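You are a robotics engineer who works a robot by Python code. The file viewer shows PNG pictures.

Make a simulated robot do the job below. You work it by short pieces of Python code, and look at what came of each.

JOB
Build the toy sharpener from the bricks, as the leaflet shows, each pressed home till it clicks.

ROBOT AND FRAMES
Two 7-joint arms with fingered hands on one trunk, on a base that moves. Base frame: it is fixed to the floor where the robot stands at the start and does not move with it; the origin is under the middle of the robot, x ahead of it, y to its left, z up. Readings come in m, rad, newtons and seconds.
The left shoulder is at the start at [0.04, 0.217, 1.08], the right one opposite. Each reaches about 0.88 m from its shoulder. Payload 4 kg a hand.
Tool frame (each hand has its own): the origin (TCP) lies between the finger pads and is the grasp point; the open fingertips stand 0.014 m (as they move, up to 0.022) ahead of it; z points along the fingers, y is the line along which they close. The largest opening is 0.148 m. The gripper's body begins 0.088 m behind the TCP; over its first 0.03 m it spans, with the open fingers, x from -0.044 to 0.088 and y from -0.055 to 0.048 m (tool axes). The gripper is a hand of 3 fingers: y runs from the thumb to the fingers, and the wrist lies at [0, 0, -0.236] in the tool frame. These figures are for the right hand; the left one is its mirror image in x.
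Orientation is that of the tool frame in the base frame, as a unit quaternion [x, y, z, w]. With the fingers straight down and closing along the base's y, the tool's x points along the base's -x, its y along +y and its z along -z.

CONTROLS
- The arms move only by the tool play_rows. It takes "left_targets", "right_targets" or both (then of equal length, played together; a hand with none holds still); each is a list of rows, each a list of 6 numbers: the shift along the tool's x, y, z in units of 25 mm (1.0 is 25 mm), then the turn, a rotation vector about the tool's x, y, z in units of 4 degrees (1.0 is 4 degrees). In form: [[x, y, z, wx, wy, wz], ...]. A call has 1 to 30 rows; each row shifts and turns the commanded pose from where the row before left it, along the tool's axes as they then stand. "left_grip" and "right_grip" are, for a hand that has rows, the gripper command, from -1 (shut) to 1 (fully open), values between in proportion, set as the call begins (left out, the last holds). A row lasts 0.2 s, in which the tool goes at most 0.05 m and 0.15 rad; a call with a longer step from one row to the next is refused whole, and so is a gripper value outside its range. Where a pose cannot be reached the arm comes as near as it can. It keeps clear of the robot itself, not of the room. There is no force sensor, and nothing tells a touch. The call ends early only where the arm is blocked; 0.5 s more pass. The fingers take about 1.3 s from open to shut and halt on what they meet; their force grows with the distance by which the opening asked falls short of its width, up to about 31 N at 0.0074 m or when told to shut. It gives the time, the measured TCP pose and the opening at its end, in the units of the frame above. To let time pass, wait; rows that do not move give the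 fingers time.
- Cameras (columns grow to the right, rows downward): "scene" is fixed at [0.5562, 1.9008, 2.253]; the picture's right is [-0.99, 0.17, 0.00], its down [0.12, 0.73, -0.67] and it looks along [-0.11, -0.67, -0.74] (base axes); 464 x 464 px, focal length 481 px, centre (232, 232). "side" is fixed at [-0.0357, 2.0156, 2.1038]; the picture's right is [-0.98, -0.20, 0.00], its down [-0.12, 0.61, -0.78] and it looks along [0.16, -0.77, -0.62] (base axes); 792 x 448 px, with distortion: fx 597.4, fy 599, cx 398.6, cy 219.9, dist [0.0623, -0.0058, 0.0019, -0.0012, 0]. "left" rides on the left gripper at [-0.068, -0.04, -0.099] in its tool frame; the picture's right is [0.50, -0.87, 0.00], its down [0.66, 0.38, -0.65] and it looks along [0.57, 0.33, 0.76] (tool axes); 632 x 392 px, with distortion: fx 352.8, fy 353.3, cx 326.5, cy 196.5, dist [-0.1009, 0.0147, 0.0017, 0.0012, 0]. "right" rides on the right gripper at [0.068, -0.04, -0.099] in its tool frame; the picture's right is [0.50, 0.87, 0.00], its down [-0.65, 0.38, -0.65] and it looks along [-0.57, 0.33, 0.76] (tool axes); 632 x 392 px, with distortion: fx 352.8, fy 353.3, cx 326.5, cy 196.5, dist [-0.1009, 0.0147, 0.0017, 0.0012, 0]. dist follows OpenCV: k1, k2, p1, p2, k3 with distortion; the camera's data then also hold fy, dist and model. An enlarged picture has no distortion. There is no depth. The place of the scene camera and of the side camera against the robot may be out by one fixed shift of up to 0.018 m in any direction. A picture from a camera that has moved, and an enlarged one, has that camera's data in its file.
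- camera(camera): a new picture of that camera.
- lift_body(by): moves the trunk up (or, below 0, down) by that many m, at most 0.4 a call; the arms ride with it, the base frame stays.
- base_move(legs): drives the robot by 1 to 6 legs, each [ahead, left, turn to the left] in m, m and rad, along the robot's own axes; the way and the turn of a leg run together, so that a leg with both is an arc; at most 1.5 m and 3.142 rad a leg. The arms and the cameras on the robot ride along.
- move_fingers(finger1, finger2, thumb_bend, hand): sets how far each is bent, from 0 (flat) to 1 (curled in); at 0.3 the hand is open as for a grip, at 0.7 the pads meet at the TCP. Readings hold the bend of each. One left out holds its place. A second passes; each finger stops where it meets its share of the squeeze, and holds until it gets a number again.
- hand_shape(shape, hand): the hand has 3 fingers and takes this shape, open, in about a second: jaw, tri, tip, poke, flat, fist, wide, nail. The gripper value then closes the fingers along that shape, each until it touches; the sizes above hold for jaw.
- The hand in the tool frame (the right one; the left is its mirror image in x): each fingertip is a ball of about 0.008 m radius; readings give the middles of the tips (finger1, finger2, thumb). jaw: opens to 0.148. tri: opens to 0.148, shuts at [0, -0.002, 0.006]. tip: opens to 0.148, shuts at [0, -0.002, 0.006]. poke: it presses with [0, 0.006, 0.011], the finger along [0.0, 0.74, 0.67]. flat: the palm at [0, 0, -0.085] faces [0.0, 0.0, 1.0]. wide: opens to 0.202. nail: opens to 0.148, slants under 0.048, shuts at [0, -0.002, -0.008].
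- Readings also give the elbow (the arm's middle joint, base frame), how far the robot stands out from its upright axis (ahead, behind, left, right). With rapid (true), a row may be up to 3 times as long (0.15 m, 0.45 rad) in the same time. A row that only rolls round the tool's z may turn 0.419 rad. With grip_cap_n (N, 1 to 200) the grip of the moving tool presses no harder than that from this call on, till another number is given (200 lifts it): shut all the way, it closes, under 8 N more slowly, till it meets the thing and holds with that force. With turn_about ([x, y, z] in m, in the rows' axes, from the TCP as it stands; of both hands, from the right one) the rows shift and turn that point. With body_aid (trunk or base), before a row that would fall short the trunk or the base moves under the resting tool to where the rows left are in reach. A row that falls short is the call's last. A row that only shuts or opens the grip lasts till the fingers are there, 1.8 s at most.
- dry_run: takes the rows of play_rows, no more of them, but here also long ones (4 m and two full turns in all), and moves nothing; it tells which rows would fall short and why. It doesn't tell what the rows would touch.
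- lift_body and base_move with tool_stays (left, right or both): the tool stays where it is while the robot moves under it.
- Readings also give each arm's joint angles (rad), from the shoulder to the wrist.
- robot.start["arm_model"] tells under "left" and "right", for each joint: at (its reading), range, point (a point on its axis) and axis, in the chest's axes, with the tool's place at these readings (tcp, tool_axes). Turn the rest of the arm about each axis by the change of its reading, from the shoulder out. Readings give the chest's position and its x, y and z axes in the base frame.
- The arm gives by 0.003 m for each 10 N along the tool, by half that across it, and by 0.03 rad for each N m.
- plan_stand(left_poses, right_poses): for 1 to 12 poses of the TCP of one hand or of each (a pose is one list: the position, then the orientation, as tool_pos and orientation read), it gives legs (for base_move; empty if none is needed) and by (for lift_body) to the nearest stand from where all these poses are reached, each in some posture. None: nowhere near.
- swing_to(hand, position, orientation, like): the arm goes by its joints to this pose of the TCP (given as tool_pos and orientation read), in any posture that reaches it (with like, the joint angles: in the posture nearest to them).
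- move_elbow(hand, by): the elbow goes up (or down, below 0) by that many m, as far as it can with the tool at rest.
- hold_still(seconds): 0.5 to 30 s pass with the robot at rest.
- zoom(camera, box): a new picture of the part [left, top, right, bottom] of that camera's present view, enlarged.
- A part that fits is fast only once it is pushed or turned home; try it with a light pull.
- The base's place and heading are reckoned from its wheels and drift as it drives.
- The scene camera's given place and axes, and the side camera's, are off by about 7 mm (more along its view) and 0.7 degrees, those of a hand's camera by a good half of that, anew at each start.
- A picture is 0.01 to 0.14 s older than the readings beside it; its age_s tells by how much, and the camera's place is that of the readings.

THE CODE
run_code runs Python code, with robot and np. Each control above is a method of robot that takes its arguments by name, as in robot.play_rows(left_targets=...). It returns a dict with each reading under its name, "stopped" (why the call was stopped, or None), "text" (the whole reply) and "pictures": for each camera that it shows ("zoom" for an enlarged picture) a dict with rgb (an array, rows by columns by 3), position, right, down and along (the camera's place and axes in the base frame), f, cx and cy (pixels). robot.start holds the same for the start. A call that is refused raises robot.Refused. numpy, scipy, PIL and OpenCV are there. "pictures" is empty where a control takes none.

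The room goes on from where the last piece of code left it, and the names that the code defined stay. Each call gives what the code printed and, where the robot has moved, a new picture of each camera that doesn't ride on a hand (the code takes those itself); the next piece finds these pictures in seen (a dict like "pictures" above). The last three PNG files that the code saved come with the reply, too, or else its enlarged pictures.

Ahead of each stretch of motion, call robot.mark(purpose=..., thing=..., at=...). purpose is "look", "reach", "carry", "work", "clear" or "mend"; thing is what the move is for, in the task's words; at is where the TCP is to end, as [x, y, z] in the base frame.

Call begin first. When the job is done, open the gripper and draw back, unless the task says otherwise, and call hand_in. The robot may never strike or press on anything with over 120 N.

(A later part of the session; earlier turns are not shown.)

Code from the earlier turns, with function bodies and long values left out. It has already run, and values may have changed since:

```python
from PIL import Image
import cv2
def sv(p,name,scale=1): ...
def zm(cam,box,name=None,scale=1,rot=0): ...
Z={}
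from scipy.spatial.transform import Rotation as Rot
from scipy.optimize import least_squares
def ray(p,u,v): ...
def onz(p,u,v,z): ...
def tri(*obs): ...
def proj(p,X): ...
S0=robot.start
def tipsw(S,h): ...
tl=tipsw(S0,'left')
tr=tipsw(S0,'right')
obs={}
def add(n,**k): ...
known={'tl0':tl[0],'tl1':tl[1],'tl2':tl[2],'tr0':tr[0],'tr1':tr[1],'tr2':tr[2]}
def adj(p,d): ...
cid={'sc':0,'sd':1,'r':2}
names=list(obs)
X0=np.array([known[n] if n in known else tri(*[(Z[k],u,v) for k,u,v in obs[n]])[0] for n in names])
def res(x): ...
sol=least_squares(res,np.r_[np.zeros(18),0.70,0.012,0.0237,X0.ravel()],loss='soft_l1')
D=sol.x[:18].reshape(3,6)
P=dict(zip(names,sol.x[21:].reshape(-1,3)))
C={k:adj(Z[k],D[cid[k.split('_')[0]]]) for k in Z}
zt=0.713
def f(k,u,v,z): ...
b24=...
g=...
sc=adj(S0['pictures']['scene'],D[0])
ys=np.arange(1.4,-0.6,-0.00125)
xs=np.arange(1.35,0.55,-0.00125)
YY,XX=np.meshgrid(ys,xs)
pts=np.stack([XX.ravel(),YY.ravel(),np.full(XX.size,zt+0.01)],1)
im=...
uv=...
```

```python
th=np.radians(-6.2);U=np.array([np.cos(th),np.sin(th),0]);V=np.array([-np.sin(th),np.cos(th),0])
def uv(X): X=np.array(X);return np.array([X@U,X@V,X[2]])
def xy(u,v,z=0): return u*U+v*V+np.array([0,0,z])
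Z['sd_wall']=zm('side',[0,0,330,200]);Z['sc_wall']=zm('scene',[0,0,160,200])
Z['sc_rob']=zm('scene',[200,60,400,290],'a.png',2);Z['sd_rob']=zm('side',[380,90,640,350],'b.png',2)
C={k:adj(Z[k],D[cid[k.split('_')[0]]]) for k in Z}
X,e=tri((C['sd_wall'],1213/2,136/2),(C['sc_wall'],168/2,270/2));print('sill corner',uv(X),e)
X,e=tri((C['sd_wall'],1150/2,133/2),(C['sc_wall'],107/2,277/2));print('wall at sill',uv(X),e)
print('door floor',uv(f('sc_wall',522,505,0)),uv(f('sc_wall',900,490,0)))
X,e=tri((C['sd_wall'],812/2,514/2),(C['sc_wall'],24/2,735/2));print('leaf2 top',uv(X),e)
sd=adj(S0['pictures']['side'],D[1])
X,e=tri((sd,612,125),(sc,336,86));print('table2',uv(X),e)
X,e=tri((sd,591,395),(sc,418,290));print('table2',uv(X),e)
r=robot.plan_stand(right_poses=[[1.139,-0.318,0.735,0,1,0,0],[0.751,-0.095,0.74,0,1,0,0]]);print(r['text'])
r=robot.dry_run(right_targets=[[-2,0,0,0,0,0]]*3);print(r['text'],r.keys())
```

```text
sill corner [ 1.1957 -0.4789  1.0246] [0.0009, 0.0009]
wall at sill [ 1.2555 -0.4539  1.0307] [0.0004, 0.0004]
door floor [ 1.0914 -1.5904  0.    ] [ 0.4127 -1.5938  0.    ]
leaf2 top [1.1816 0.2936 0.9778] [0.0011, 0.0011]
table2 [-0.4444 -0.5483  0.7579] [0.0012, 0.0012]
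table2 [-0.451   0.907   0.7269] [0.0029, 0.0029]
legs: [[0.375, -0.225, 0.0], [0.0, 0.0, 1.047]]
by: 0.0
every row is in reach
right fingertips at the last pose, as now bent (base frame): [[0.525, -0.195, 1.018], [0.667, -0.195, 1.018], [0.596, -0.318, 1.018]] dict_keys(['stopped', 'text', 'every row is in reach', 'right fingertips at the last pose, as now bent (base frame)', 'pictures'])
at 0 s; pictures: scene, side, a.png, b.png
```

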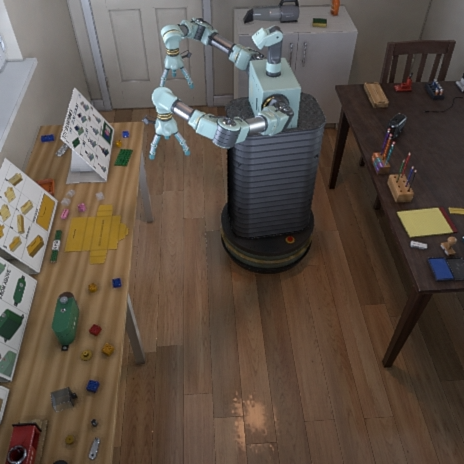

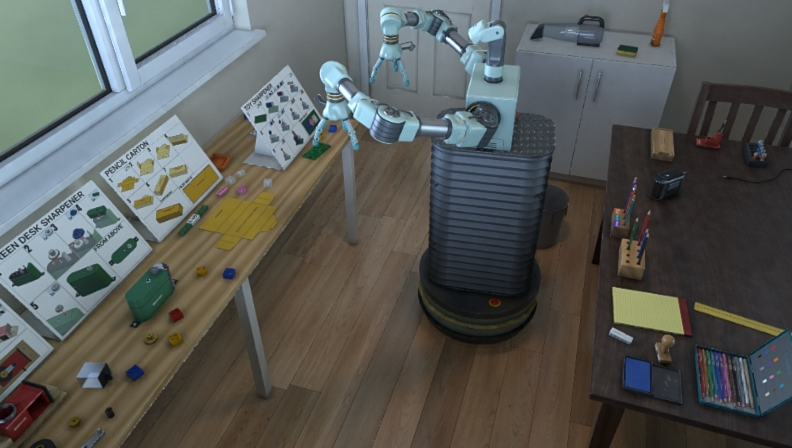

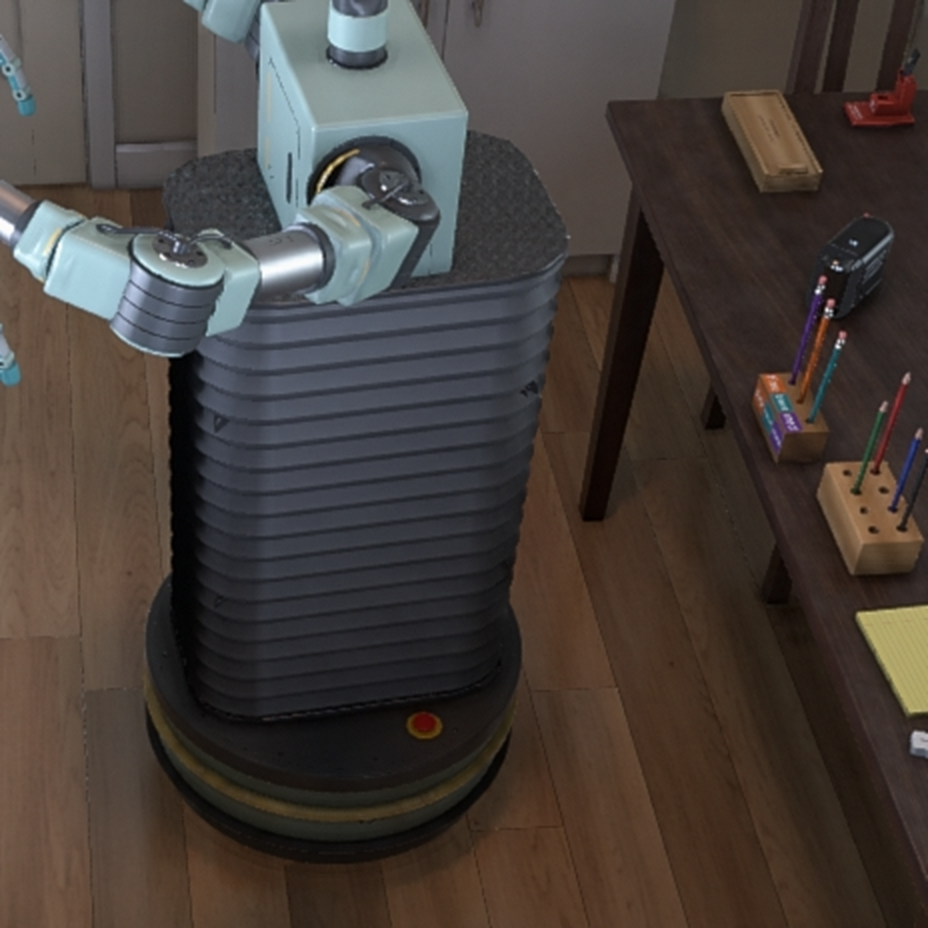

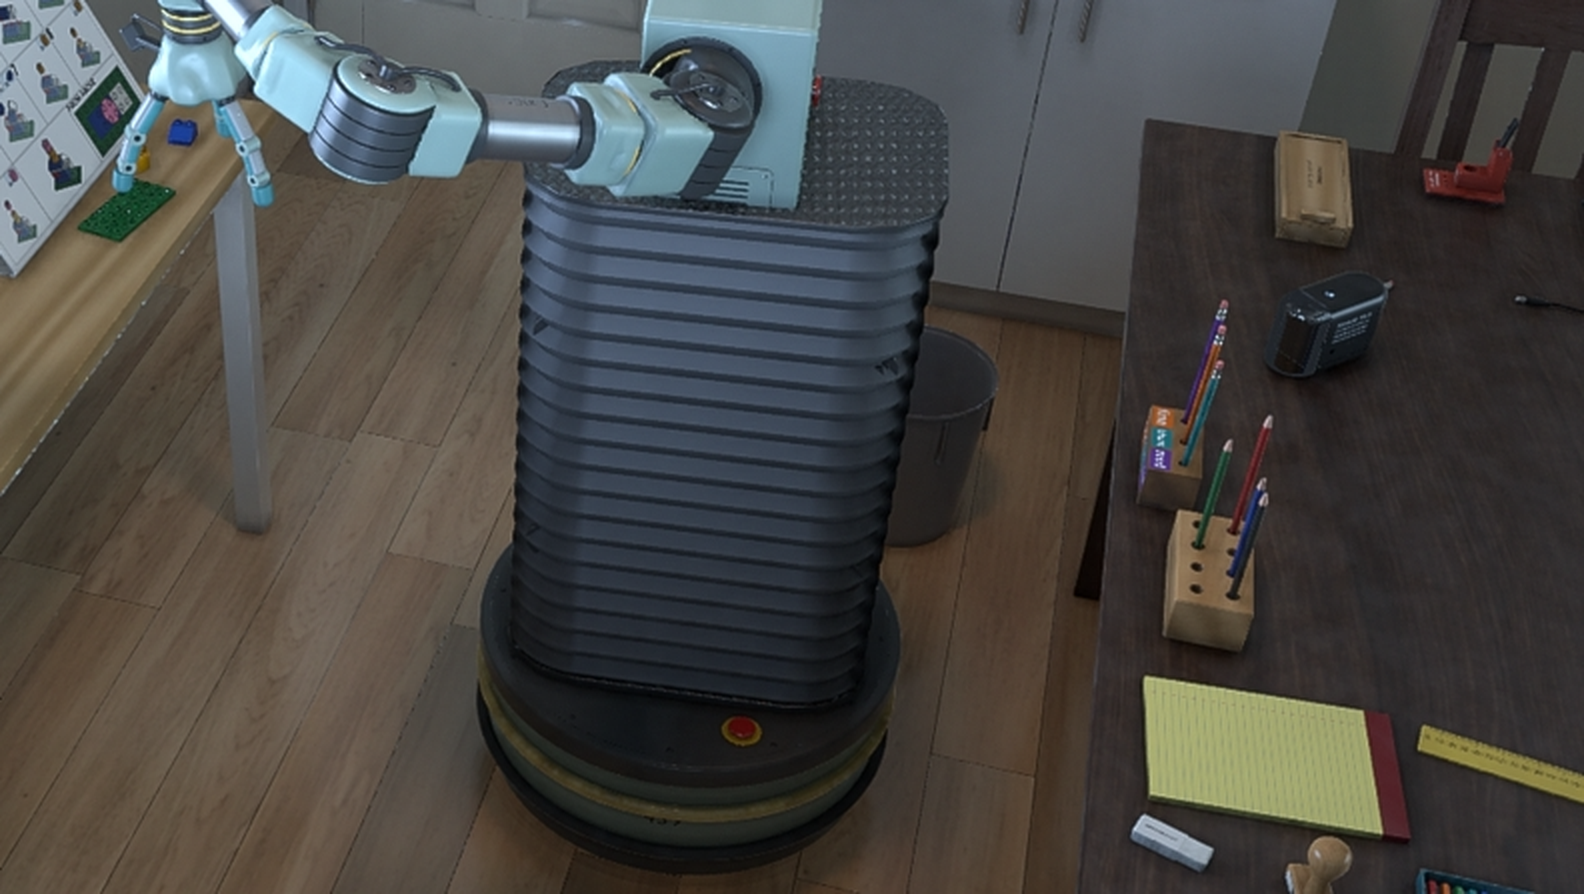

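```python
AM=S0['arm_model']
def fk(q,h='right'):
    m=AM[h];R=np.eye(3);t=np.zeros(3);pts=[];axs=[]
    for i in range(7):
        a=np.array(m['axis'][i]);p=np.array(m['point'][i]);a=a/np.linalg.norm(a)
        pts.append(R@p+t);axs.append(R@a)
        Ri=Rot.from_rotvec(a*(q[i]-m['at'][i])).as_matrix()
        t=R@(p-Ri@p)+t;R=R@Ri
    return R@np.array(m['tcp'])+t,R@np.array(m['tool_axes']).T,np.array(pts),np.array(axs)
def Rz(a): return Rot.from_euler('z',a).as_matrix()
def toolR(yaw,tilt=0,tdir=0):
    # yaw: direction of tool y (deg, base frame); tilt: tool z leans toward direction tdir
    y=np.array([np.cos(np.radians(yaw)),np.sin(np.radians(yaw)),0]);z=np.array([0,0,-1.]);R=np.stack([np.cross(y,z),y,z],1)
    d=np.array([np.cos(np.radians(tdir)),np.sin(np.radians(tdir)),0])
    return Rot.from_rotvec(np.cross(z,d)*np.radians(tilt)).as_matrix()@R
def boxd(X,lo,hi): return np.linalg.norm(np.maximum(0,np.maximum(np.array(lo)-X,X-np.array(hi))),axis=-1)
def leafd(X,u0,v0,v1):
    a=np.array([u0,0.713]);b=np.array([u0+0.151,0.979]);p=X[...,[0,2]];t=np.clip(((p-a)@(b-a))/((b-a)@(b-a)),0,1)
    d=np.linalg.norm(p-a-t[...,None]*(b-a),axis=-1);dv=np.maximum(0,np.maximum(v0-X[...,1],X[...,1]-v1));return np.hypot(d,dv)
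def propd(X):
    a=np.array([1.01,0.713]);b=np.array([0.94,0.91]);p=X[...,[0,2]];t=np.clip(((p-a)@(b-a))/((b-a)@(b-a)),0,1)
    d=np.linalg.norm(p-a-t[...,None]*(b-a),axis=-1);dv=np.maximum(0,np.maximum(-0.18-X[...,1],X[...,1]-0.08));return np.hypot(d,dv)
def obst(Xw):
    X=np.stack([Xw@U,Xw@V,Xw[...,2]],-1)
    return {'leaf':leafd(X,0.825,-0.262,0.165),'prop':propd(X),'leaf2':leafd(X,1.033,0.285,1.6),'sill':boxd(X,[1.193,-0.48,0.99],[1.4,2,1.03]),'wall':1.253-X[...,0],'green':boxd(X,[0.845,0.83,0.7],[0.915,1.05,0.82])}
def spheres(q,cp,cR,h='right',rf=0.05):
    p,R,pts,_=fk(q,h);W=lambda X:cp+X@cR.T;S=[]
    for t in np.linspace(0,1,7): S.append((pts[1]+(pts[3]-pts[1])*t,0.055,'upper'))
    S.append((pts[3],0.07,'elbow'))
    for t in np.linspace(0,1,9): S.append((pts[3]+(pts[5]-pts[3])*t,0.05,'fore'))
    sx=1 if h=='right' else -1
    for z,r in[(-0.19,0.042),(-0.15,0.045),(-0.11,0.056)]: S.append((p+R@np.array([0,0,z]),r,'hand'))
    S.append((p+R@np.array([sx*0.078,-0.046,-0.108]),0.028,'cam'))
    for a in(30,150,270):
        d=np.array([np.cos(np.radians(a)),np.sin(np.radians(a)),0])
        S.append((p+R@(d*rf+[0,0,0.006]),0.011,'tip'));S.append((p+R@(d*(rf*0.5+0.04)+[0,0,-0.04]),0.013,'knuckle'))
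    return W(np.array([s[0] for s in S])),np.array([s[1] for s in S]),[s[2] for s in S]
def clear(q,cp,cR,h='right',rf=0.05,n=3):
    X,r,nm=spheres(q,cp,cR,h,rf);out=[]
    for k,d in obst(X).items():
        d=d-r;i=int(np.argmin(d));out.append((round(float(d[i]),3),k,nm[i]))
    return sorted(out)[:n]
def ik(pw,Rw,cp,cR,q0,h='right',ez=None,it=60):
    pt=cR.T@(pw-cp);Rt=cR.T@Rw;q=np.array(q0,float);rg=np.array(AM[h]['range'])
    for _ in range(it):
        p,R,pts,axs=fk(q,h);e=np.r_[pt-p,Rot.from_matrix(Rt@R.T).as_rotvec()*0.3]
        J=np.vstack([np.cross(axs,p-pts).T,axs.T*0.3])
        if ez is not None:
            je=np.cross(axs,pts[3]-pts)[:,2]*(np.arange(7)<3);J=np.vstack([J,je*0.05]);e=np.r_[e,(ez-cp[2]-pts[3][2])*0.05]
        dq=J.T@np.linalg.solve(J@J.T+1e-5*np.eye(len(e)),e);dq*=min(1,0.2/(np.abs(dq).max()+1e-9));q=np.clip(q+dq,rg[:,0],rg[:,1])
        if np.abs(dq).max()<1e-4:break
    p,R,pts,_=fk(q,h);return q,np.linalg.norm(pt-p)+0.3*np.linalg.norm(Rot.from_matrix(Rt@R.T).as_rotvec()),cp+cR@pts[3]
def track(poses,cp,cR,q0,h='right',n=8):
    q=np.array(q0);out=[]
    for pw,Rw in poses:
        p,R,_,_=fk(q,h);p=cp+cR@p;R=cR@R;rv=Rot.from_matrix(R.T@Rw).as_rotvec();worst=None
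        for t in np.linspace(0,1,n+1)[1:]:
            q,e,el=ik(p+(pw-p)*t,R@Rot.from_rotvec(rv*t).as_matrix(),cp,cR,q,h);c=clear(q,cp,cR,h)
            if worst is None or c[0]<worst[0]:worst=c
        out.append((q.copy(),e,el,worst))
    return out
q0=np.array(S0['right_joint angles'])
for hd,vv,lift in[(60,-0.15,0.1),(60,-0.15,0.22),(60,-0.3,0.2),(75,-0.2,0.2),(45,-0.1,0.2)]:
    cp=xy(0.375,vv,1.08+lift);cR=Rz(np.radians(hd-6.2));print('stand',hd,vv,lift)
    T=[(xy(1.08,-0.19,1.06),toolR(3.7,5,0)),(xy(1.10,-0.19,0.85),toolR(3.7,5,0)),(xy(1.145,-0.196,0.738),toolR(3.7,5,0)),(xy(1.10,-0.19,0.85),toolR(3.7,5,0)),(xy(1.08,-0.19,1.06),toolR(3.7,5,0)),(xy(0.8,-0.05,1.0),toolR(60)),(xy(0.757,-0.0,0.75),toolR(74.2))]
    for q,e,el,w in track(T,cp,cR,q0): print('  ',q.round(2),round(e,4),uv(el).round(2),w[:2])
```

```text
stand 60 -0.15 0.1
   [ 1.92  1.61 -1.53  1.61 -2.61  2.47  3.  ] 0.0065 [ 0.9  -0.4   1.19] [(0.072, 'leaf', 'tip'), (0.1, 'sill', 'tip')]
   [ 2.97  2.01 -2.57  1.54 -2.86  2.17  3.  ] 0.0747 [ 0.87 -0.4   1.04] [(0.035, 'sill', 'hand'), (0.044, 'leaf', 'cam')]
   [ 2.97  2.15 -2.57  1.16 -2.86  1.85  2.97] 0.1696 [ 0.85 -0.39  0.99] [(0.022, 'sill', 'hand'), (0.047, 'leaf', 'fore')]
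   [ 2.97  2.01 -2.57  1.54 -2.86  2.17  3.  ] 0.0747 [ 0.87 -0.4   1.04] [(0.029, 'leaf', 'fore'), (0.035, 'sill', 'fore')]
   [ 2.86  1.63 -2.41  1.6  -2.76  2.6   2.91] 0.0 [ 0.91 -0.39  1.17] [(0.039, 'sill', 'hand'), (0.045, 'leaf', 'cam')]
   [ 0.95  1.12 -0.55  2.44 -2.65  2.83  3.  ] 0.0 [ 0.94 -0.25  1.1 ] [(0.033, 'leaf', 'tip'), (0.098, 'prop', 'tip')]
   [ 0.43  0.88 -0.86  2.23 -2.86  2.13  3.  ] 0.0693 [ 0.87 -0.25  0.96] [(0.009, 'leaf', 'elbow'), (0.064, 'prop', 'elbow')]
stand 60 -0.15 0.22
   [ 2.97  1.87 -2.57  1.67 -2.84  2.4   3.  ] 0.0277 [ 0.89 -0.4   1.2 ] [(0.073, 'sill', 'tip'), (0.092, 'leaf', 'tip')]
   [ 2.97  2.22 -2.57  1.36 -2.86  1.91  3.  ] 0.1091 [ 0.83 -0.39  1.09] [(0.034, 'sill', 'knuckle'), (0.056, 'leaf', 'knuckle')]
   [ 2.97  2.33 -2.57  0.86 -2.86  1.56  2.92] 0.2717 [ 0.81 -0.38  1.06] [(0.034, 'sill', 'hand'), (0.052, 'leaf', 'cam')]
   [ 2.97  2.22 -2.57  1.36 -2.86  1.91  3.  ] 0.1091 [ 0.83 -0.39  1.09] [(0.036, 'sill', 'hand'), (0.047, 'leaf', 'cam')]
   [ 2.97  1.87 -2.57  1.67 -2.84  2.4   3.  ] 0.0271 [ 0.89 -0.4   1.2 ] [(0.04, 'sill', 'hand'), (0.048, 'leaf', 'cam')]
   [ 0.43  1.05 -0.43  2.44 -2.86  2.57  3.  ] 0.0176 [ 0.9  -0.29  1.14] [(0.039, 'leaf', 'tip'), (0.105, 'prop', 'tip')]
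   [ 0.27  0.77 -0.89  1.92 -2.86  1.77  3.  ] 0.0824 [ 0.83 -0.27  1.04] [(0.051, 'leaf', 'tip'), (0.118, 'prop', 'elbow')]
stand 60 -0.3 0.2
   [ 0.84  1.15 -0.45  1.51 -2.86  2.5   3.  ] 0.0793 [ 0.93 -0.42  1.19] [(0.072, 'leaf', 'tip'), (0.087, 'sill', 'tip')]
   [ 0.46  0.86 -0.17  1.22 -2.86  1.95  3.  ] 0.1103 [ 0.88 -0.4   1.08] [(-0.0, 'leaf', 'cam'), (0.056, 'prop', 'tip')]
   [ 0.9   0.63 -0.23  0.08 -2.86  1.22  2.98] 0.0169 [ 0.89 -0.26  1.12] [(0.012, 'leaf', 'fore'), (0.025, 'sill', 'fore')]
   [ 1.13  0.13  1.59  1.19 -0.63 -1.64  0.01] 0.0 [ 0.81 -0.14  1.13] [(0.017, 'leaf', 'fore'), (0.035, 'sill', 'fore')]
   [ 1.51  0.05  1.45  1.5  -0.81 -1.98 -0.01] 0.0 [ 0.8  -0.09  1.26] [(0.026, 'leaf', 'cam'), (0.049, 'sill', 'hand')]
   [ 0.95 -0.4   0.85  2.07  0.07 -2.86  0.03] 0.1743 [ 0.62 -0.06  1.1 ] [(0.031, 'leaf', 'tip'), (0.102, 'prop', 'tip')]
   [ 0.32 -0.23  0.19  1.52  0.53 -2.26  0.28] 0.0 [ 0.58 -0.22  0.95] [(0.023, 'leaf', 'tip'), (0.134, 'prop', 'hand')]
stand 75 -0.2 0.2
   [ 2.27  2.   -1.86  1.73 -2.85  2.48  3.  ] 0.0 [ 0.9  -0.4   1.19] [(0.074, 'sill', 'tip'), (0.079, 'leaf', 'tip')]
   [ 2.72  2.27 -2.39  1.45 -2.86  1.96  3.  ] 0.0399 [ 0.86 -0.36  1.07] [(0.016, 'leaf', 'cam'), (0.054, 'sill', 'hand')]
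   [ 2.97  2.28 -2.57  0.83 -2.84  1.52  2.95] 0.0671 [ 0.87 -0.31  1.05] [(-0.013, 'leaf', 'fore'), (0.026, 'sill', 'fore')]
   [ 2.72  2.27 -2.39  1.45 -2.86  1.96  3.  ] 0.0399 [ 0.86 -0.36  1.07] [(-0.006, 'leaf', 'fore'), (0.028, 'sill', 'fore')]
   [ 2.29  2.   -1.86  1.73 -2.86  2.49  2.99] 0.0001 [ 0.9  -0.4   1.19] [(0.016, 'leaf', 'cam'), (0.054, 'sill', 'hand')]
   [ 2.97  1.91 -2.57  2.51 -2.7   2.49  3.  ] 0.1892 [ 0.93 -0.31  1.17] [(0.034, 'leaf', 'tip'), (0.098, 'prop', 'tip')]
   [ 2.75  2.25 -2.57  2.38 -2.86  1.9   3.  ] 0.4752 [ 0.86 -0.35  1.07] [(0.017, 'leaf', 'tip'), (0.058, 'prop', 'tip')]
stand 45 -0.1 0.2
   [ 0.83  1.23 -0.51  1.54 -2.76  2.34  3.  ] 0.0 [ 0.88 -0.39  1.21] [(0.074, 'sill', 'tip'), (0.079, 'leaf', 'tip')]
   [ 0.44  0.91 -0.23  1.22 -2.86  1.88  3.  ] 0.0057 [ 0.84 -0.34  1.09] [(0.024, 'leaf', 'cam'), (0.05, 'sill', 'hand')]
   [ 0.89  0.63 -0.2   0.09 -2.86  1.22  2.72] 0.0105 [ 0.88 -0.2   1.12] [(0.008, 'leaf', 'fore'), (0.024, 'sill', 'fore')]
   [ 2.97  2.57  1.72  0.03 -1.37 -1.62  3.  ] 0.9478 [ 0.64 -0.39  0.96] [(0.085, 'leaf', 'tip'), (0.199, 'prop', 'tip')]
   [ 2.97  2.57  2.57  0.03 -0.43 -2.78  3.  ] 1.1786 [ 0.66 -0.38  0.97] [(0.047, 'leaf', 'tip'), (0.18, 'prop', 'tip')]
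   [ 2.97  2.57  1.83  0.03 -1.22 -1.89  3.  ] 0.9362 [ 0.64 -0.38  0.96] [(0.09, 'leaf', 'tip'), (0.184, 'prop', 'tip')]
   [ 2.97  2.57  2.57  0.03 -0.41 -2.86  3.  ] 1.2377 [ 0.66 -0.38  0.97] [(0.125, 'leaf', 'tip'), (0.209, 'prop', 'tip')]
at 0 s; pictures: none, as the robot has not moved
```

```python
import time,itertools
def rodr(a,t):
    K=np.array([[0,-a[2],a[1]],[a[2],0,-a[0]],[-a[1],a[0],0]]);return np.eye(3)+np.sin(t)[...,None,None]*K+(1-np.cos(t))[...,None,None]*(K@K)
def fkb(Q,h):
    m=AM[h];n=len(Q);R=np.tile(np.eye(3),(n,1,1));t=np.zeros((n,3));pts=[];axs=[]
    for i in range(7):
        a=np.array(m['axis'][i]);p=np.array(m['point'][i]);a=a/np.linalg.norm(a)
        pts.append(R@p+t);axs.append(R@a);Ri=rodr(a,Q[:,i]-m['at'][i])
        t=np.einsum('nij,nj->ni',R,p-Ri@p)+t;R=R@Ri
    return R@np.array(m['tcp'])+t,R@np.array(m['tool_axes']).T,np.stack(pts,1),np.stack(axs,1)
def ikb(pt,Rt,Q,h,it=60):
    rg=np.array(AM[h]['range']);Q=Q.copy()
    for _ in range(it):
        p,R,pts,axs=fkb(Q,h);e=np.concatenate([pt-p,Rot.from_matrix(Rt@R.transpose(0,2,1)).as_rotvec()*0.3],1)
        J=np.concatenate([np.cross(axs,p[:,None]-pts),axs*0.3],2).transpose(0,2,1)
        dq=np.einsum('nji,nj->ni',J,np.linalg.solve(J@J.transpose(0,2,1)+1e-4*np.eye(6),e[...,None])[...,0])
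        dq*=np.minimum(1,0.4/(np.abs(dq).max(1,keepdims=True)+1e-9));Q=np.clip(Q+dq,rg[:,0],rg[:,1])
    return Q,np.linalg.norm(e,axis=1)
rng=np.random.default_rng(0)
def sols(pw,Rw,cp,cR,h,n=80,rf=0.04):
    rg=np.array(AM[h]['range']);Q=rng.uniform(rg[:,0],rg[:,1],(n,7))
    Q,e=ikb(cR.T@(pw-cp),cR.T@Rw,Q,h);out=[]
    for q in Q[e<0.001]:
        mg=np.minimum(q-rg[:,0],rg[:,1]-q).min();c=clear(q,cp,cR,h,rf,6)
        carm=min([x[0] for x in c if x[2] in('fore','elbow','upper')]+[0.2])
        out.append((q,mg,c[0],carm))
    return out
def best(ss,sign):
    ss=[s for s in ss if s[0][5]*sign>0]
    if not ss:return None
    return max(ss,key=lambda s:min(s[1]*0.15,s[3]))
t0=time.time()
for h,stands in[('right',[(0.375,-0.15,60),(0.375,-0.35,60),(0.375,-0.25,85),(0.375,-0.05,60),(0.47,-0.57,70)]),('left',[(0.375,-0.1,-70),(0.6,-0.64,0),(0.62,-0.64,-25)])]:
  for u_,v_,hd in stands:
    for lift in(0,0.15):
        cp=xy(u_,v_,1.08+lift);cR=Rz(np.radians(hd-6.2));print(h,u_,v_,hd,lift)
        for nm,pw,Rw in[('blue',xy(1.145,-0.196,0.738),toolR(3.7,5,0))]:
            ss=sols(pw,Rw,cp,cR,h)
            for sg in(1,-1):
                b=best(ss,sg)
                if b:print('    ',nm,sg,b[0].round(2),round(b[1],2),b[2],b[3])
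print(time.time()-t0)
```

```text
right 0.375 -0.15 60 0
     blue 1 [-0.83  1.78  0.17  1.27 -1.54  1.09 -2.84] 0.16 (0.021, 'sill', 'fore') 0.021
     blue -1 [ 1.74  0.57  2.16  1.27 -1.61 -1.08 -0.54] 0.4 (0.021, 'sill', 'fore') 0.021
right 0.375 -0.15 60 0.15
     blue 1 [1.31 0.64 2.42 0.93 1.1  0.97 2.16] 0.14 (0.021, 'sill', 'fore') 0.021
     blue -1 [ 1.2   1.22 -2.17  0.93  2.31 -0.8   0.61] 0.39 (0.021, 'sill', 'fore') 0.021
right 0.375 -0.35 60 0
     blue 1 [ 1.64  0.99 -2.21  0.95 -1.6   1.27 -2.73] 0.27 (0.021, 'sill', 'fore') 0.021
     blue -1 [ 1.59  1.01 -2.11  0.95  2.2  -1.31  1.14] 0.46 (0.021, 'sill', 'fore') 0.021
right 0.375 -0.35 60 0.15
     blue 1 [0.97 0.49 0.92 0.3  2.16 1.44 2.87] 0.14 (0.001, 'leaf', 'fore') 0.001
     blue -1 [ 1.15  0.69 -2.17  0.3   2.61 -1.12  0.69] 0.25 (0.016, 'leaf', 'fore') 0.016
right 0.375 -0.25 85 0
     blue 1 [-0.49  1.99 -1.14  1.35  0.04  0.6   2.75] 0.26 (0.021, 'sill', 'fore') 0.021
     blue -1 [ 0.35  1.9  -1.44  1.35  2.5  -0.76  0.66] 0.36 (0.021, 'sill', 'fore') 0.021
right 0.375 -0.25 85 0.15
     blue 1 [-0.83  1.46 -0.23  1.03 -1.15  0.69 -2.87] 0.13 (0.021, 'sill', 'fore') 0.021
     blue -1 [-0.87  1.44 -0.13  1.03  2.28 -0.73  0.67] 0.28 (0.021, 'sill', 'fore') 0.021
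right 0.375 -0.05 60 0
     blue 1 [2.23 1.01 2.43 1.25 0.08 0.68 2.49] 0.13 (0.021, 'sill', 'fore') 0.021
     blue -1 [ 1.76  0.75  2.12  1.25 -1.59 -1.1  -0.71] 0.45 (0.021, 'sill', 'fore') 0.021
right 0.375 -0.05 60 0.15
     blue 1 [1.15 0.75 2.3  0.9  1.31 1.16 1.91] 0.27 (0.021, 'sill', 'fore') 0.021
     blue -1 [ 0.82  1.37 -1.77  0.9   2.34 -0.81  0.4 ] 0.52 (0.021, 'sill', 'fore') 0.021
right 0.47 -0.57 70 0
     blue 1 [ 1.24  0.81 -1.23  0.84 -2.42  1.75 -2.62] 0.38 (0.021, 'sill', 'fore') 0.021
     blue -1 [ 1.24  0.81 -1.23  0.84  1.8  -1.75  1.6 ] 0.81 (0.021, 'sill', 'fore') 0.021
right 0.47 -0.57 70 0.15
left 0.375 -0.1 -70 0
     blue 1 [-0.96  2.15 -0.31  1.23 -0.6   0.73 -2.62] 0.19 (0.021, 'sill', 'fore') 0.021
     blue -1 [ 1.73  0.56  2.17  1.23 -1.68 -1.07  0.05] 0.4 (0.021, 'sill', 'fore') 0.021
left 0.375 -0.1 -70 0.15
     blue 1 [ 0.48  1.16 -0.8   0.87 -2.13  1.27 -2.48] 0.52 (0.021, 'sill', 'fore') 0.021
     blue -1 [ 1.28  1.15 -2.37  0.87  2.45 -0.79  1.09] 0.2 (0.021, 'sill', 'fore') 0.021
left 0.6 -0.64 0 0
     blue 1 [0.89 0.09 0.7  1.31 1.61 2.58 1.49] 0.28 (0.021, 'sill', 'fore') 0.021
     blue -1 [ 1.46 -0.12  1.77  1.31 -0.99 -1.55 -0.59] 0.28 (0.021, 'sill', 'fore') 0.021
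left 0.6 -0.64 0 0.15
     blue 1 [1.46 0.17 2.57 0.98 0.88 0.79 2.09] 0.0 (0.021, 'sill', 'fore') 0.021
     blue -1 [ 1.2  -0.02  1.85  0.98 -0.97 -1.29 -0.55] 0.39 (0.021, 'sill', 'fore') 0.021
left 0.62 -0.64 -25 0
     blue 1 [0.94 0.3  1.41 1.7  1.27 2.5  0.97] 0.37 (0.021, 'sill', 'fore') 0.021
     blue -1 [ 1.01  0.29  1.47  1.7  -0.09 -2.35 -0.37] 0.51 (0.021, 'sill', 'fore') 0.021
left 0.62 -0.64 -25 0.15
     blue 1 [ 0.33  1.44 -1.09  1.43 -1.89  0.85 -2.75] 0.25 (0.021, 'sill', 'fore') 0.021
     blue -1 [ 1.35  0.47  2.31  1.43 -1.04 -1.07 -1.18] 0.26 (0.021, 'sill', 'fore') 0.021
4.431468486785889
at 0 s; pictures: none, as the robot has not moved
```

```python
def fam(pw,Rw,cp,cR,h='right',n=120):
    ss=[s for s in sols(pw,Rw,cp,cR,h,n) if s[0][4]<0 and s[0][5]>0 and s[0][0]>0.1 and s[0][2]<0.3]
    out=[]
    for q,mg,c,ca in ss:
        X,r,nm=spheres(q,cp,cR,h,0.04);o=obst(X);arm=np.array([k in('fore','elbow','upper') for k in nm])
        out.append((q,mg,(o['leaf']-r)[arm].min(),c,uv(cp+cR@fk(q,h)[2][3])))
    return sorted(out,key=lambda s:s[4][2])
for u_,v_,hd in [(0.38,-0.3,60),(0.38,-0.33,80),(0.44,-0.52,70),(0.52,-0.6,80)]:
  for lift in(0,0.1):
    cp=xy(u_,v_,1.08+lift);cR=Rz(np.radians(hd-6.2));print('stand',u_,v_,hd,lift)
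    for nm,pw,Rw in[('blue',xy(1.145,-0.196,0.738),toolR(3.7,5,0)),('grey',xy(1.074,-0.101,0.732),toolR(155)),('plate',xy(0.757,-0.013,0.745),toolR(-105.8))]:
        o=[s for s in fam(pw,Rw,cp,cR) if s[1]>0.08]
        for s in ([o[0],o[len(o)//2],o[-1]] if o else []): print('   ',nm,s[0].round(2),'mg',round(s[1],2),'leaf',round(s[2],3),s[3],s[4].round(2))
```

```text
0.027 (0.021, 'sill', 'fore') [ 0.95 -0.4   1.04]
    blue [ 1.81  1.09 -2.46  1.12 -1.51  1.14 -2.68] mg 0.1 leaf 0.039 (0.021, 'sill', 'fore') [ 0.95 -0.37  1.1 ]
    grey [ 1.05  0.97 -1.02  1.16 -2.48  1.89  0.88] mg 0.38 leaf -0.038 (-0.038, 'leaf', 'fore') [ 0.94 -0.34  0.98]
    grey [ 1.56  0.99 -1.99  1.16 -1.79  1.4   1.11] mg 0.58 leaf 0.002 (0.002, 'leaf', 'fore') [ 0.95 -0.33  1.07]
    grey [ 1.77  0.89 -2.45  1.16 -1.42  1.16  1.12] mg 0.11 leaf 0.014 (0.014, 'leaf', 'fore') [ 0.94 -0.3   1.11]
    plate [ 1.04  0.68 -1.18  1.95 -2.7   2.19  0.04] mg 0.16 leaf -0.022 (-0.022, 'leaf', 'elbow') [ 0.9  -0.25  0.94]
    plate [ 1.24  0.72 -1.45  1.95 -2.45  1.91  0.25] mg 0.41 leaf -0.011 (-0.011, 'leaf', 'elbow') [ 0.91 -0.24  0.99]
    plate [ 1.92  0.48 -2.46  1.95 -1.75  0.93  0.7 ] mg 0.1 leaf 0.137 (0.027, 'leaf', 'cam') [ 0.88 -0.18  1.17]
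stand 0.38 -0.3 60 0.1
    blue [ 0.8   1.01 -0.89  0.91 -2.38  1.51 -2.89] mg 0.11 leaf 0.014 (0.014, 'leaf', 'fore') [ 0.93 -0.38  1.05]
    blue [ 1.07  1.06 -1.49  0.91 -1.96  1.28 -2.76] mg 0.24 leaf 0.029 (0.021, 'sill', 'fore') [ 0.94 -0.37  1.09]
    blue [ 1.5   0.97 -2.45  0.91 -1.22  0.91 -2.76] mg 0.11 leaf 0.048 (0.021, 'sill', 'fore') [ 0.95 -0.33  1.14]
    grey [ 0.79  0.78 -0.67  0.95 -2.72  1.79  0.76] mg 0.15 leaf -0.035 (-0.035, 'leaf', 'fore') [ 0.9  -0.32  1.01]
    grey [ 1.36  0.87 -2.06  0.95 -1.59  1.15  1.08] mg 0.51 leaf 0.014 (0.014, 'leaf', 'fore') [ 0.94 -0.29  1.12]
    grey [ 1.51  0.78 -2.48  0.95 -1.17  0.96  1.04] mg 0.08 leaf 0.02 (0.02, 'leaf', 'fore') [ 0.93 -0.27  1.14]
    plate [ 0.98  0.67 -1.38  1.81 -2.62  1.81  0.19] mg 0.24 leaf 0.024 (0.024, 'leaf', 'elbow') [ 0.89 -0.26  1.02]
    plate [ 1.22  0.67 -1.74  1.81 -2.38  1.51  0.42] mg 0.48 leaf 0.049 (0.027, 'leaf', 'cam') [ 0.9  -0.23  1.07]
    plate [ 1.64  0.47 -2.41  1.81 -1.96  0.9   0.78] mg 0.15 leaf 0.138 (0.027, 'leaf', 'cam') [ 0.88 -0.16  1.18]
stand 0.38 -0.33 80 0
    blue [ 2.13  1.7  -2.39  1.29 -2.07  1.48 -2.71] mg 0.17 leaf 0.033 (0.021, 'sill', 'fore') [ 0.96 -0.41  1.05]
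    blue [ 0.75  1.66 -1.26  1.29 -1.77  1.25 -2.64] mg 0.36 leaf 0.041 (0.021, 'sill', 'fore') [ 0.96 -0.39  1.09]
    blue [ 0.21  1.69 -0.83  1.29 -1.64  1.15 -2.62] mg 0.38 leaf 0.045 (0.021, 'sill', 'fore') [ 0.96 -0.38  1.11]
    grey [ 0.12  1.16  0.11  1.36 -2.76  2.12  0.76] mg 0.11 leaf -0.026 (-0.026, 'leaf', 'fore') [ 0.94 -0.34  0.94]
    grey [ 0.25  1.4  -0.4   1.36 -2.21  1.68  1.07] mg 0.65 leaf -0.016 (-0.016, 'leaf', 'fore') [ 0.96 -0.35  1.02]
    grey [ 1.85  1.47 -2.3   1.36 -1.82  1.35  1.2 ] mg 0.27 leaf 0.012 (0.012, 'leaf', 'fore') [ 0.97 -0.33  1.08]
    plate [ 0.67  1.   -0.76  2.14 -2.76  2.27  0.08] mg 0.1 leaf -0.045 (-0.045, 'leaf', 'elbow') [ 0.92 -0.24  0.93]
    plate [ 1.36  1.13 -1.67  2.14 -2.3   1.65  0.53] mg 0.38 leaf -0.0 (-0.0, 'leaf', 'elbow') [ 0.94 -0.21  1.04]
    plate [ 1.75  1.06 -2.19  2.14 -2.12  1.35  0.7 ] mg 0.38 leaf 0.058 (0.027, 'leaf', 'cam') [ 0.94 -0.19  1.1 ]
stand 0.38 -0.33 80 0.1
    blue [ 0.27  1.47 -0.92  1.1  -1.7   1.04 -2.63] mg 0.37 leaf 0.049 (0.021, 'sill', 'fore') [ 0.96 -0.36  1.13]
    blue [ 1.25  1.48 -2.08  1.1  -1.48  0.91 -2.63] mg 0.37 leaf 0.057 (0.021, 'sill', 'fore') [ 0.96 -0.34  1.15]
    blue [ 1.54  1.45 -2.44  1.1  -1.37  0.85 -2.64] mg 0.13 leaf 0.059 (0.021, 'sill', 'fore') [ 0.96 -0.34  1.16]
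    grey [ 0.15  1.01  0.04  1.18 -2.76  1.86  0.78] mg 0.11 leaf -0.045 (-0.045, 'leaf', 'fore') [ 0.91 -0.33  0.99]
    grey [ 0.39  1.29 -0.74  1.18 -2.1   1.39  1.12] mg 0.76 leaf 0.007 (0.007, 'leaf', 'fore') [ 0.95 -0.33  1.08]
    grey [ 1.18  1.35 -1.87  1.18 -1.66  1.07  1.22] mg 0.7 leaf 0.025 (0.025, 'leaf', 'fore') [ 0.96 -0.3   1.13]
    plate [ 0.52  0.95 -0.85  1.98 -2.77  1.94  0.17] mg 0.09 leaf 0.0 (0.0, 'leaf', 'elbow') [ 0.9  -0.25  0.99]
    plate [ 1.04  1.06 -1.58  1.98 -2.44  1.49  0.55] mg 0.42 leaf 0.04 (0.027, 'leaf', 'cam') [ 0.93 -0.21  1.08]
    plate [ 1.45  1.   -2.13  1.98 -2.26  1.18  0.78] mg 0.43 leaf 0.098 (0.027, 'leaf', 'cam') [ 0.93 -0.17  1.14]
stand 0.44 -0.52 70 0
    blue [ 1.02  0.87 -0.78  0.93 -2.76  1.94 -2.82] mg 0.1 leaf 0.046 (0.021, 'sill', 'fore') [ 0.98 -0.44  0.97]
    blue [ 1.33  0.95 -1.51  0.93 -2.15  1.6  -2.57] mg 0.43 leaf 0.055 (0.021, 'sill', 'fore') [ 1.   -0.44  1.03]
    blue [ 1.69  0.86 -2.38  0.93 -1.44  1.21 -2.49] mg 0.18 leaf 0.056 (0.021, 'sill', 'fore') [ 0.99 -0.41  1.09]
    grey [ 1.19  0.59 -0.88  0.61 -2.75  1.91  0.84] mg 0.12 leaf -0.041 (-0.041, 'leaf', 'fore') [ 0.93 -0.34  0.98]
    grey [ 1.35  0.64 -1.48  0.61 -2.15  1.68  1.  ] mg 0.57 leaf -0.025 (-0.025, 'leaf', 'fore') [ 0.94 -0.34  1.02]
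    grey [ 1.53  0.61 -2.16  0.61 -1.48  1.43  1.05] mg 0.41 leaf -0.007 (-0.007, 'leaf', 'fore') [ 0.94 -0.33  1.05]
    plate [ 1.2   0.32 -1.19  1.2  -2.68  2.06 -0.08] mg 0.18 leaf 0.031 (0.027, 'leaf', 'cam') [ 0.85 -0.28  0.96]
    plate [ 1.61  0.3  -2.04  1.2  -1.75  1.38  0.27] mg 0.53 leaf 0.09 (0.027, 'leaf', 'cam') [ 0.85 -0.25  1.08]
    plate [ 1.76  0.19 -2.39  1.2  -1.33  1.12  0.27] mg 0.17 leaf 0.141 (0.027, 'leaf', 'cam') [ 0.83 -0.24  1.13]
stand 0.44 -0.52 70 0.1
    blue [ 0.95  0.75 -0.81  0.66 -2.62  1.61 -2.78] mg 0.23 leaf 0.032 (0.021, 'sill', 'fore') [ 0.96 -0.41  1.03]
    blue [ 1.34  0.78 -2.1   0.66 -1.48  1.15 -2.58] mg 0.43 leaf 0.048 (0.021, 'sill', 'fore') [ 0.97 -0.39  1.1 ]
    blue [ 1.43  0.73 -2.45  0.66 -1.12  1.04 -2.61] mg 0.11 leaf 0.049 (0.021, 'sill', 'fore') [ 0.97 -0.38  1.12]
    plate [ 1.02  0.24 -1.1   1.02 -2.78  1.87 -0.12] mg 0.08 leaf 0.081 (0.027, 'leaf', 'cam') [ 0.82 -0.28  1.01]
    plate [ 1.36  0.26 -1.9   1.02 -1.92  1.34  0.23] mg 0.66 leaf 0.112 (0.027, 'leaf', 'cam') [ 0.84 -0.25  1.1 ]
    plate [ 1.55  0.13 -2.43  1.02 -1.31  1.    0.24] mg 0.14 leaf 0.141 (0.027, 'leaf', 'cam') [ 0.81 -0.23  1.15]
stand 0.52 -0.6 80 0
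    blue [ 0.91  0.98 -0.76  1.18 -2.72  1.99 -2.54] mg 0.14 leaf 0.08 (0.021, 'sill', 'fore') [ 1.06 -0.47  0.96]
    blue [ 1.3   1.08 -1.5   1.18 -2.2   1.62 -2.28] mg 0.67 leaf 0.086 (0.021, 'sill', 'fore') [ 1.08 -0.47  1.03]
    blue [ 1.81  0.96 -2.47  1.18 -1.53  1.15 -2.15] mg 0.09 leaf 0.085 (0.021, 'sill', 'fore') [ 1.06 -0.43  1.11]
    grey [ 1.11  0.69 -0.85  0.83 -2.76  1.99  1.06] mg 0.1 leaf 0.003 (0.003, 'leaf', 'fore') [ 1.   -0.37  0.97]
    grey [ 1.43  0.76 -1.75  0.83 -1.91  1.55  1.33] mg 0.79 leaf 0.019 (0.019, 'leaf', 'fore') [ 1.01 -0.36  1.04]
    grey [ 1.63  0.68 -2.34  0.83 -1.35  1.29  1.35] mg 0.22 leaf 0.026 (0.025, 'prop', 'knuckle') [ 1.   -0.35  1.08]
    plate [ 1.22  0.23 -1.12  0.96 -2.74  2.04 -0.06] mg 0.13 leaf 0.03 (0.027, 'leaf', 'cam') [ 0.86 -0.27  0.97]
    plate [ 1.33  0.27 -1.41  0.96 -2.39  1.84  0.1 ] mg 0.47 leaf 0.036 (0.027, 'leaf', 'cam') [ 0.87 -0.27  1.  ]
    plate [ 1.67  0.17 -2.31  0.96 -1.37  1.26  0.26] mg 0.26 leaf 0.111 (0.027, 'leaf', 'cam') [ 0.84 -0.25  1.1 ]
stand 0.52 -0.6 80 0.1
    blue [ 0.75  0.84 -0.63  0.98 -2.77  1.76 -2.54] mg 0.1 leaf 0.068 (0.021, 'sill', 'fore') [ 1.03 -0.46  1.01]
    blue [ 1.27  0.96 -1.84  0.98 -1.86  1.22 -2.19] mg 0.73 leaf 0.082 (0.021, 'sill', 'fore') [ 1.06 -0.43  1.11]
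    blue [ 1.52  0.86 -2.43  0.98 -1.36  0.95 -2.18] mg 0.14 leaf 0.083 (0.021, 'sill', 'fore') [ 1.04 -0.4   1.15]
    grey [ 1.04  0.53 -0.76  0.46 -2.72  1.66  1.03] mg 0.14 leaf -0.01 (-0.01, 'leaf', 'fore') [ 0.95 -0.34  1.04]
    grey [ 1.19  0.59 -1.52  0.46 -1.98  1.44  1.18] mg 0.43 leaf 0.007 (0.007, 'leaf', 'fore') [ 0.97 -0.34  1.06]
    grey [ 1.34  0.54 -2.28  0.46 -1.21  1.24  1.18] mg 0.28 leaf 0.014 (0.014, 'leaf', 'fore') [ 0.96 -0.33  1.09]
    plate [ 1.09  0.14 -1.09  0.72 -2.72  1.77 -0.05] mg 0.14 leaf 0.089 (0.027, 'leaf', 'cam') [ 0.82 -0.28  1.03]
    plate [ 1.22  0.17 -1.51  0.72 -2.27  1.57  0.1 ] mg 0.58 leaf 0.094 (0.027, 'leaf', 'cam') [ 0.83 -0.27  1.06]
    plate [ 1.47  0.06 -2.44  0.72 -1.2   1.13  0.17] mg 0.13 leaf 0.141 (0.027, 'leaf', 'cam') [ 0.81 -0.25  1.12]
at 0 s; pictures: none, as the robot has not moved
```

```python
print('bin',uv(f('sd_rob',905,520,0)),uv(f('sd_rob',925,372,0.28)),'cab',uv(f('sd_rob',1000,322,0)))
ST=dict(S0);LOG=[]
def upd(r):
    for k,v in r.items():
        if k not in('pictures','text'): ST[k]=v
    if r.get('stopped'): print('STOPPED',r['stopped'])
    return r
def pose(h): return np.array(ST[h+'_tool_pos'],float),Rot.from_quat(ST[h+'_orientation']).as_matrix()
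def chest(): return np.array(ST['chest position'],float),np.array(ST['chest axes'],float).T
def yawof(R): return np.degrees(np.arctan2(R[1,1],R[0,1]))
def show(h):
    p,R=pose(h);print(h,'p',p,'uv',uv(p),'yaw %.2f'%yawof(R),'z',R[:,2],'w',ST[h+'_width'],'q',ST[h+'_joint angles'],'elb',uv(ST[h+'_elbow']).round(3),'t',ST['clock'])
def path(p0,R0,wps,v=0.04,w=0.13,blend=0.04,acc=0.35):
    # wps: list of (p,R); corners rounded, eased in and out; returns poses per row
    Ps=[p0]+[np.array(a,float) for a,b in wps];Rs=[R0]+[b for a,b in wps];pp=[];qq=[];ds=0.02
    for i in range(len(wps)):
        rv=Rot.from_matrix(Rs[i].T@Rs[i+1]).as_rotvec();n=max(1,int(np.ceil(max(np.linalg.norm(Ps[i+1]-Ps[i])/v,np.linalg.norm(rv)/w)/ds)))
        for t in np.arange(n)/n: pp.append(Ps[i]+(Ps[i+1]-Ps[i])*t);qq.append(Rot.from_matrix(Rs[i]@Rot.from_rotvec(rv*t).as_matrix()).as_quat())
    pp.append(Ps[-1]);qq.append(Rot.from_matrix(Rs[-1]).as_quat());pp=np.array(pp);qq=np.array(qq)
    for i in range(1,len(qq)):
        if qq[i]@qq[i-1]<0:qq[i]*=-1
    L=(len(pp)-1)*ds
    k=int(min(blend/v/ds,(len(pp)-1)//2)) if len(wps)>1 else 0
    if k>0:
        def sm(a):
            e=np.vstack([2*a[0]-a[k:0:-1],a,2*a[-1]-a[-2:-k-2:-1]]);ker=np.ones(2*k+1)/(2*k+1)
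            return np.stack([np.convolve(e[:,j],ker,'valid') for j in range(a.shape[1])],1)
        pp=sm(pp);qq=sm(qq)
    n=max(1,int(np.ceil(L)))
    while True:
        sp=np.minimum(1,acc*np.minimum(np.arange(1,n+1),np.arange(n,0,-1)))
        if sp.sum()>=L:break
        n+=1
    s=np.cumsum(sp)/sp.sum()*(len(pp)-1);ix=np.arange(len(pp))
    return [(np.array([np.interp(t,ix,pp[:,j]) for j in range(3)]),Rot.from_quat([np.interp(t,ix,qq[:,j]) for j in range(4)]).as_matrix()) for t in s]
def torows(p,R,poses):
    rows=[]
    for p1,R1 in poses:
        rows.append([float(x) for x in np.r_[R.T@(p1-p)/0.025,Rot.from_matrix(R.T@R1).as_rotvec()/np.radians(4)]]);p,R=p1,R1
    return rows
def sim(h,poses,rf=0.05,cpR=None,q=None,every=3):
    cp,cR=cpR or chest();q=np.array(ST[h+'_joint angles']) if q is None else q;worst=(9,)
    for i,(p,R) in enumerate(poses):
        q,e,el=ik(p,R,cp,cR,q,h);c=clear(q,cp,cR,h,rf);worst=min(worst,c[0]+(i,))
        if i%every==0 or i==len(poses)-1 or e>0.002: print(i,uv(p).round(3),q.round(2),round(e,3),uv(el).round(2),c[:2])
    print('worst',worst);return q
def legto(u_,v_,hd,frm=None):
    x,y,a=frm if frm is not None else ST['robot x, y, heading'];T=xy(u_,v_);t=np.radians(hd-6.2)-a
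    d=Rz(-a)[:2,:2]@(T[:2]-[x,y])
    if abs(t)>1e-6: d=np.linalg.solve(np.array([[np.sin(t),-(1-np.cos(t))],[1-np.cos(t),np.sin(t)]])/t,d)
    return [float(d[0]),float(d[1]),float(t)]
def stand(u_,v_,hd): T=xy(u_,v_);return [T[0],T[1],np.radians(hd-6.2)]
print(legto(0.5,-0.59,80))
cp=xy(0.5,-0.59,1.08);cR=Rz(np.radians(80-6.2));p,R,_,_=fk(q0);p=cp+cR@p;R=cR@R
ps=path(p,R,[(xy(0.95,-0.24,1.045),toolR(265)),(xy(1.08,-0.22,1.04),toolR(363.7)),(xy(1.10,-0.2,0.85),toolR(3.7,5,0)),(xy(1.145,-0.196,0.738),toolR(3.7,5,0))])
q=sim('right',ps,cpR=(cp,cR),q=q0)
```

```text
bin [-0.2435 -0.581   0.    ] [-0.2318 -0.5865  0.28  ] cab [-0.3356 -1.1753  0.    ]
[-0.04435248648984759, -0.8253220850850552, 1.2860529879718152]
0 [ 0.812 -0.201  1.029] [ 1.93  0.81 -1.47  1.85 -2.09  2.33  1.75] 0.0 [ 1.   -0.39  1.18] [(0.11, 'leaf', 'tip'), (0.129, 'prop', 'tip')]
3 [ 0.84  -0.209  1.032] [ 1.99  0.88 -1.55  1.84 -2.06  2.3   1.34] 0.0 [ 1.02 -0.41  1.19] [(0.088, 'leaf', 'tip'), (0.117, 'prop', 'tip')]
6 [ 0.871 -0.218  1.036] [ 2.07  0.95 -1.64  1.82 -2.03  2.28  0.88] 0.0 [ 1.03 -0.43  1.19] [(0.071, 'leaf', 'tip'), (0.112, 'prop', 'tip')]
9 [ 0.902 -0.226  1.039] [ 2.14  1.   -1.74  1.8  -2.02  2.28  0.4 ] 0.0 [ 1.04 -0.46  1.2 ] [(0.061, 'leaf', 'tip'), (0.113, 'prop', 'tip')]
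12 [ 0.933 -0.235  1.043] [ 2.23  1.05 -1.84  1.76 -2.02  2.28 -0.09] 0.0 [ 1.05 -0.48  1.2 ] [(0.048, 'leaf', 'tip'), (0.116, 'prop', 'tip')]
15 [ 0.963 -0.238  1.045] [ 2.29  1.07 -1.94  1.7  -2.02  2.27 -0.58] 0.0 [ 1.05 -0.49  1.21] [(0.053, 'leaf', 'tip'), (0.119, 'prop', 'tip')]
18 [ 0.992 -0.234  1.043] [ 2.34  1.07 -2.03  1.61 -2.02  2.24 -1.06] 0.0 [ 1.05 -0.5   1.21] [(0.049, 'leaf', 'tip'), (0.119, 'prop', 'tip')]
21 [ 1.021 -0.229  1.042] [ 2.37  1.07 -2.11  1.51 -2.01  2.21 -1.54] 0.0 [ 1.05 -0.5   1.21] [(0.046, 'leaf', 'tip'), (0.112, 'sill', 'knuckle')]
24 [ 1.05  -0.225  1.041] [ 2.38  1.05 -2.19  1.41 -1.99  2.18 -2.02] 0.0 [ 1.05 -0.5   1.22] [(0.051, 'leaf', 'tip'), (0.098, 'sill', 'tip')]
27 [ 1.078 -0.22   1.032] [ 2.37  1.04 -2.24  1.31 -1.96  2.13 -2.45] 0.0 [ 1.04 -0.49  1.22] [(0.059, 'leaf', 'tip'), (0.074, 'sill', 'tip')]
30 [ 1.092 -0.208  0.928] [ 2.14  1.12 -2.18  1.4  -1.96  1.85 -2.29] 0.0 [ 1.06 -0.49  1.17] [(0.039, 'leaf', 'knuckle'), (0.051, 'sill', 'hand')]
33 [ 1.115 -0.199  0.813] [ 1.85  1.11 -2.14  1.34 -1.91  1.53 -2.18] 0.0 [ 1.06 -0.47  1.12] [(0.05, 'sill', 'hand'), (0.065, 'leaf', 'cam')]
36 [ 1.145 -0.196  0.738] [ 1.63  1.06 -2.1   1.14 -1.8   1.34 -2.24] 0.0 [ 1.06 -0.45  1.08] [(0.021, 'sill', 'fore'), (0.057, 'wall', 'knuckle')]
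worst (0.021, 'sill', 'fore', 36)
at 0 s; pictures: none, as the robot has not moved
```

```python
robot.mark(purpose='reach',thing='blue 2x4 brick',at=[1.117,-0.318,0.738])
r=upd(robot.base_move(legs=[legto(0.5,-0.59,80)]));print(r['text'])
print(uv(list(ST['robot x, y, heading'][:2])+[0]),np.degrees(ST['robot x, y, heading'][2])+6.2);show('right')
def cam(h,name=None,scale=2):
    p=robot.camera(camera=h)['pictures'][h]
    if name: sv(p,name,scale)
    return p
p=cam('right','a.png')
```

```text
clock: 4.6
left_tool_pos: [0.323, -0.0645, 1.0193]
left_orientation: [-0.593, 0.805, -0.001, 0.0]
left_width: 0.1479
left_shape: jaw
left_bend: [0.3, 0.3, 0.3]
left_fingertips: [[-0.0708, 0.0411, 0.0062], [0.0704, 0.0412, 0.0056], [0.001, -0.0821, 0.0066]]
left_joint angles: [1.967, 0.733, -1.641, 1.491, -2.093, 2.238, -1.593]
left_elbow: [0.0991, -0.22, 1.1929]
right_tool_pos: [0.7819, -0.2921, 1.0227]
right_orientation: [-0.593, 0.805, -0.001, -0.001]
right_width: 0.148
right_shape: jaw
right_bend: [0.3, 0.3, 0.3]
right_fingertips: [[0.0713, 0.0413, 0.0055], [-0.071, 0.0413, 0.0059], [0.0002, -0.0823, 0.006]]
right_joint angles: [1.92, 0.806, -1.464, 1.845, -2.094, 2.334, 1.806]
right_elbow: [0.9518, -0.5032, 1.1727]
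trunk travel left (down, up): [-0.25, 0.256]
robot x, y, heading: [0.4256, -0.6498, 1.268]
stands out: [0.622, 0.276, 0.51, 0.527]
chest position: [0.4262, -0.6441, 1.0781]
chest axes: [[0.2969, 0.9549, -0.0047], [-0.9549, 0.2969, -0.001], [0.0004, 0.0048, 1.0]]
cut short: leg 1
[ 0.4933 -0.6     0.    ] 78.85104842258839
right p [ 0.7819 -0.2921  1.0227] uv [ 0.8089 -0.2059  1.0227] yaw 162.75 z [-0.0004 -0.0028 -1.    ] w 0.148 q [1.92, 0.806, -1.464, 1.845, -2.094, 2.334, 1.806] elb [ 1.001 -0.397  1.173] t 4.6
at 5 s; pictures: scene, side, a.png
```

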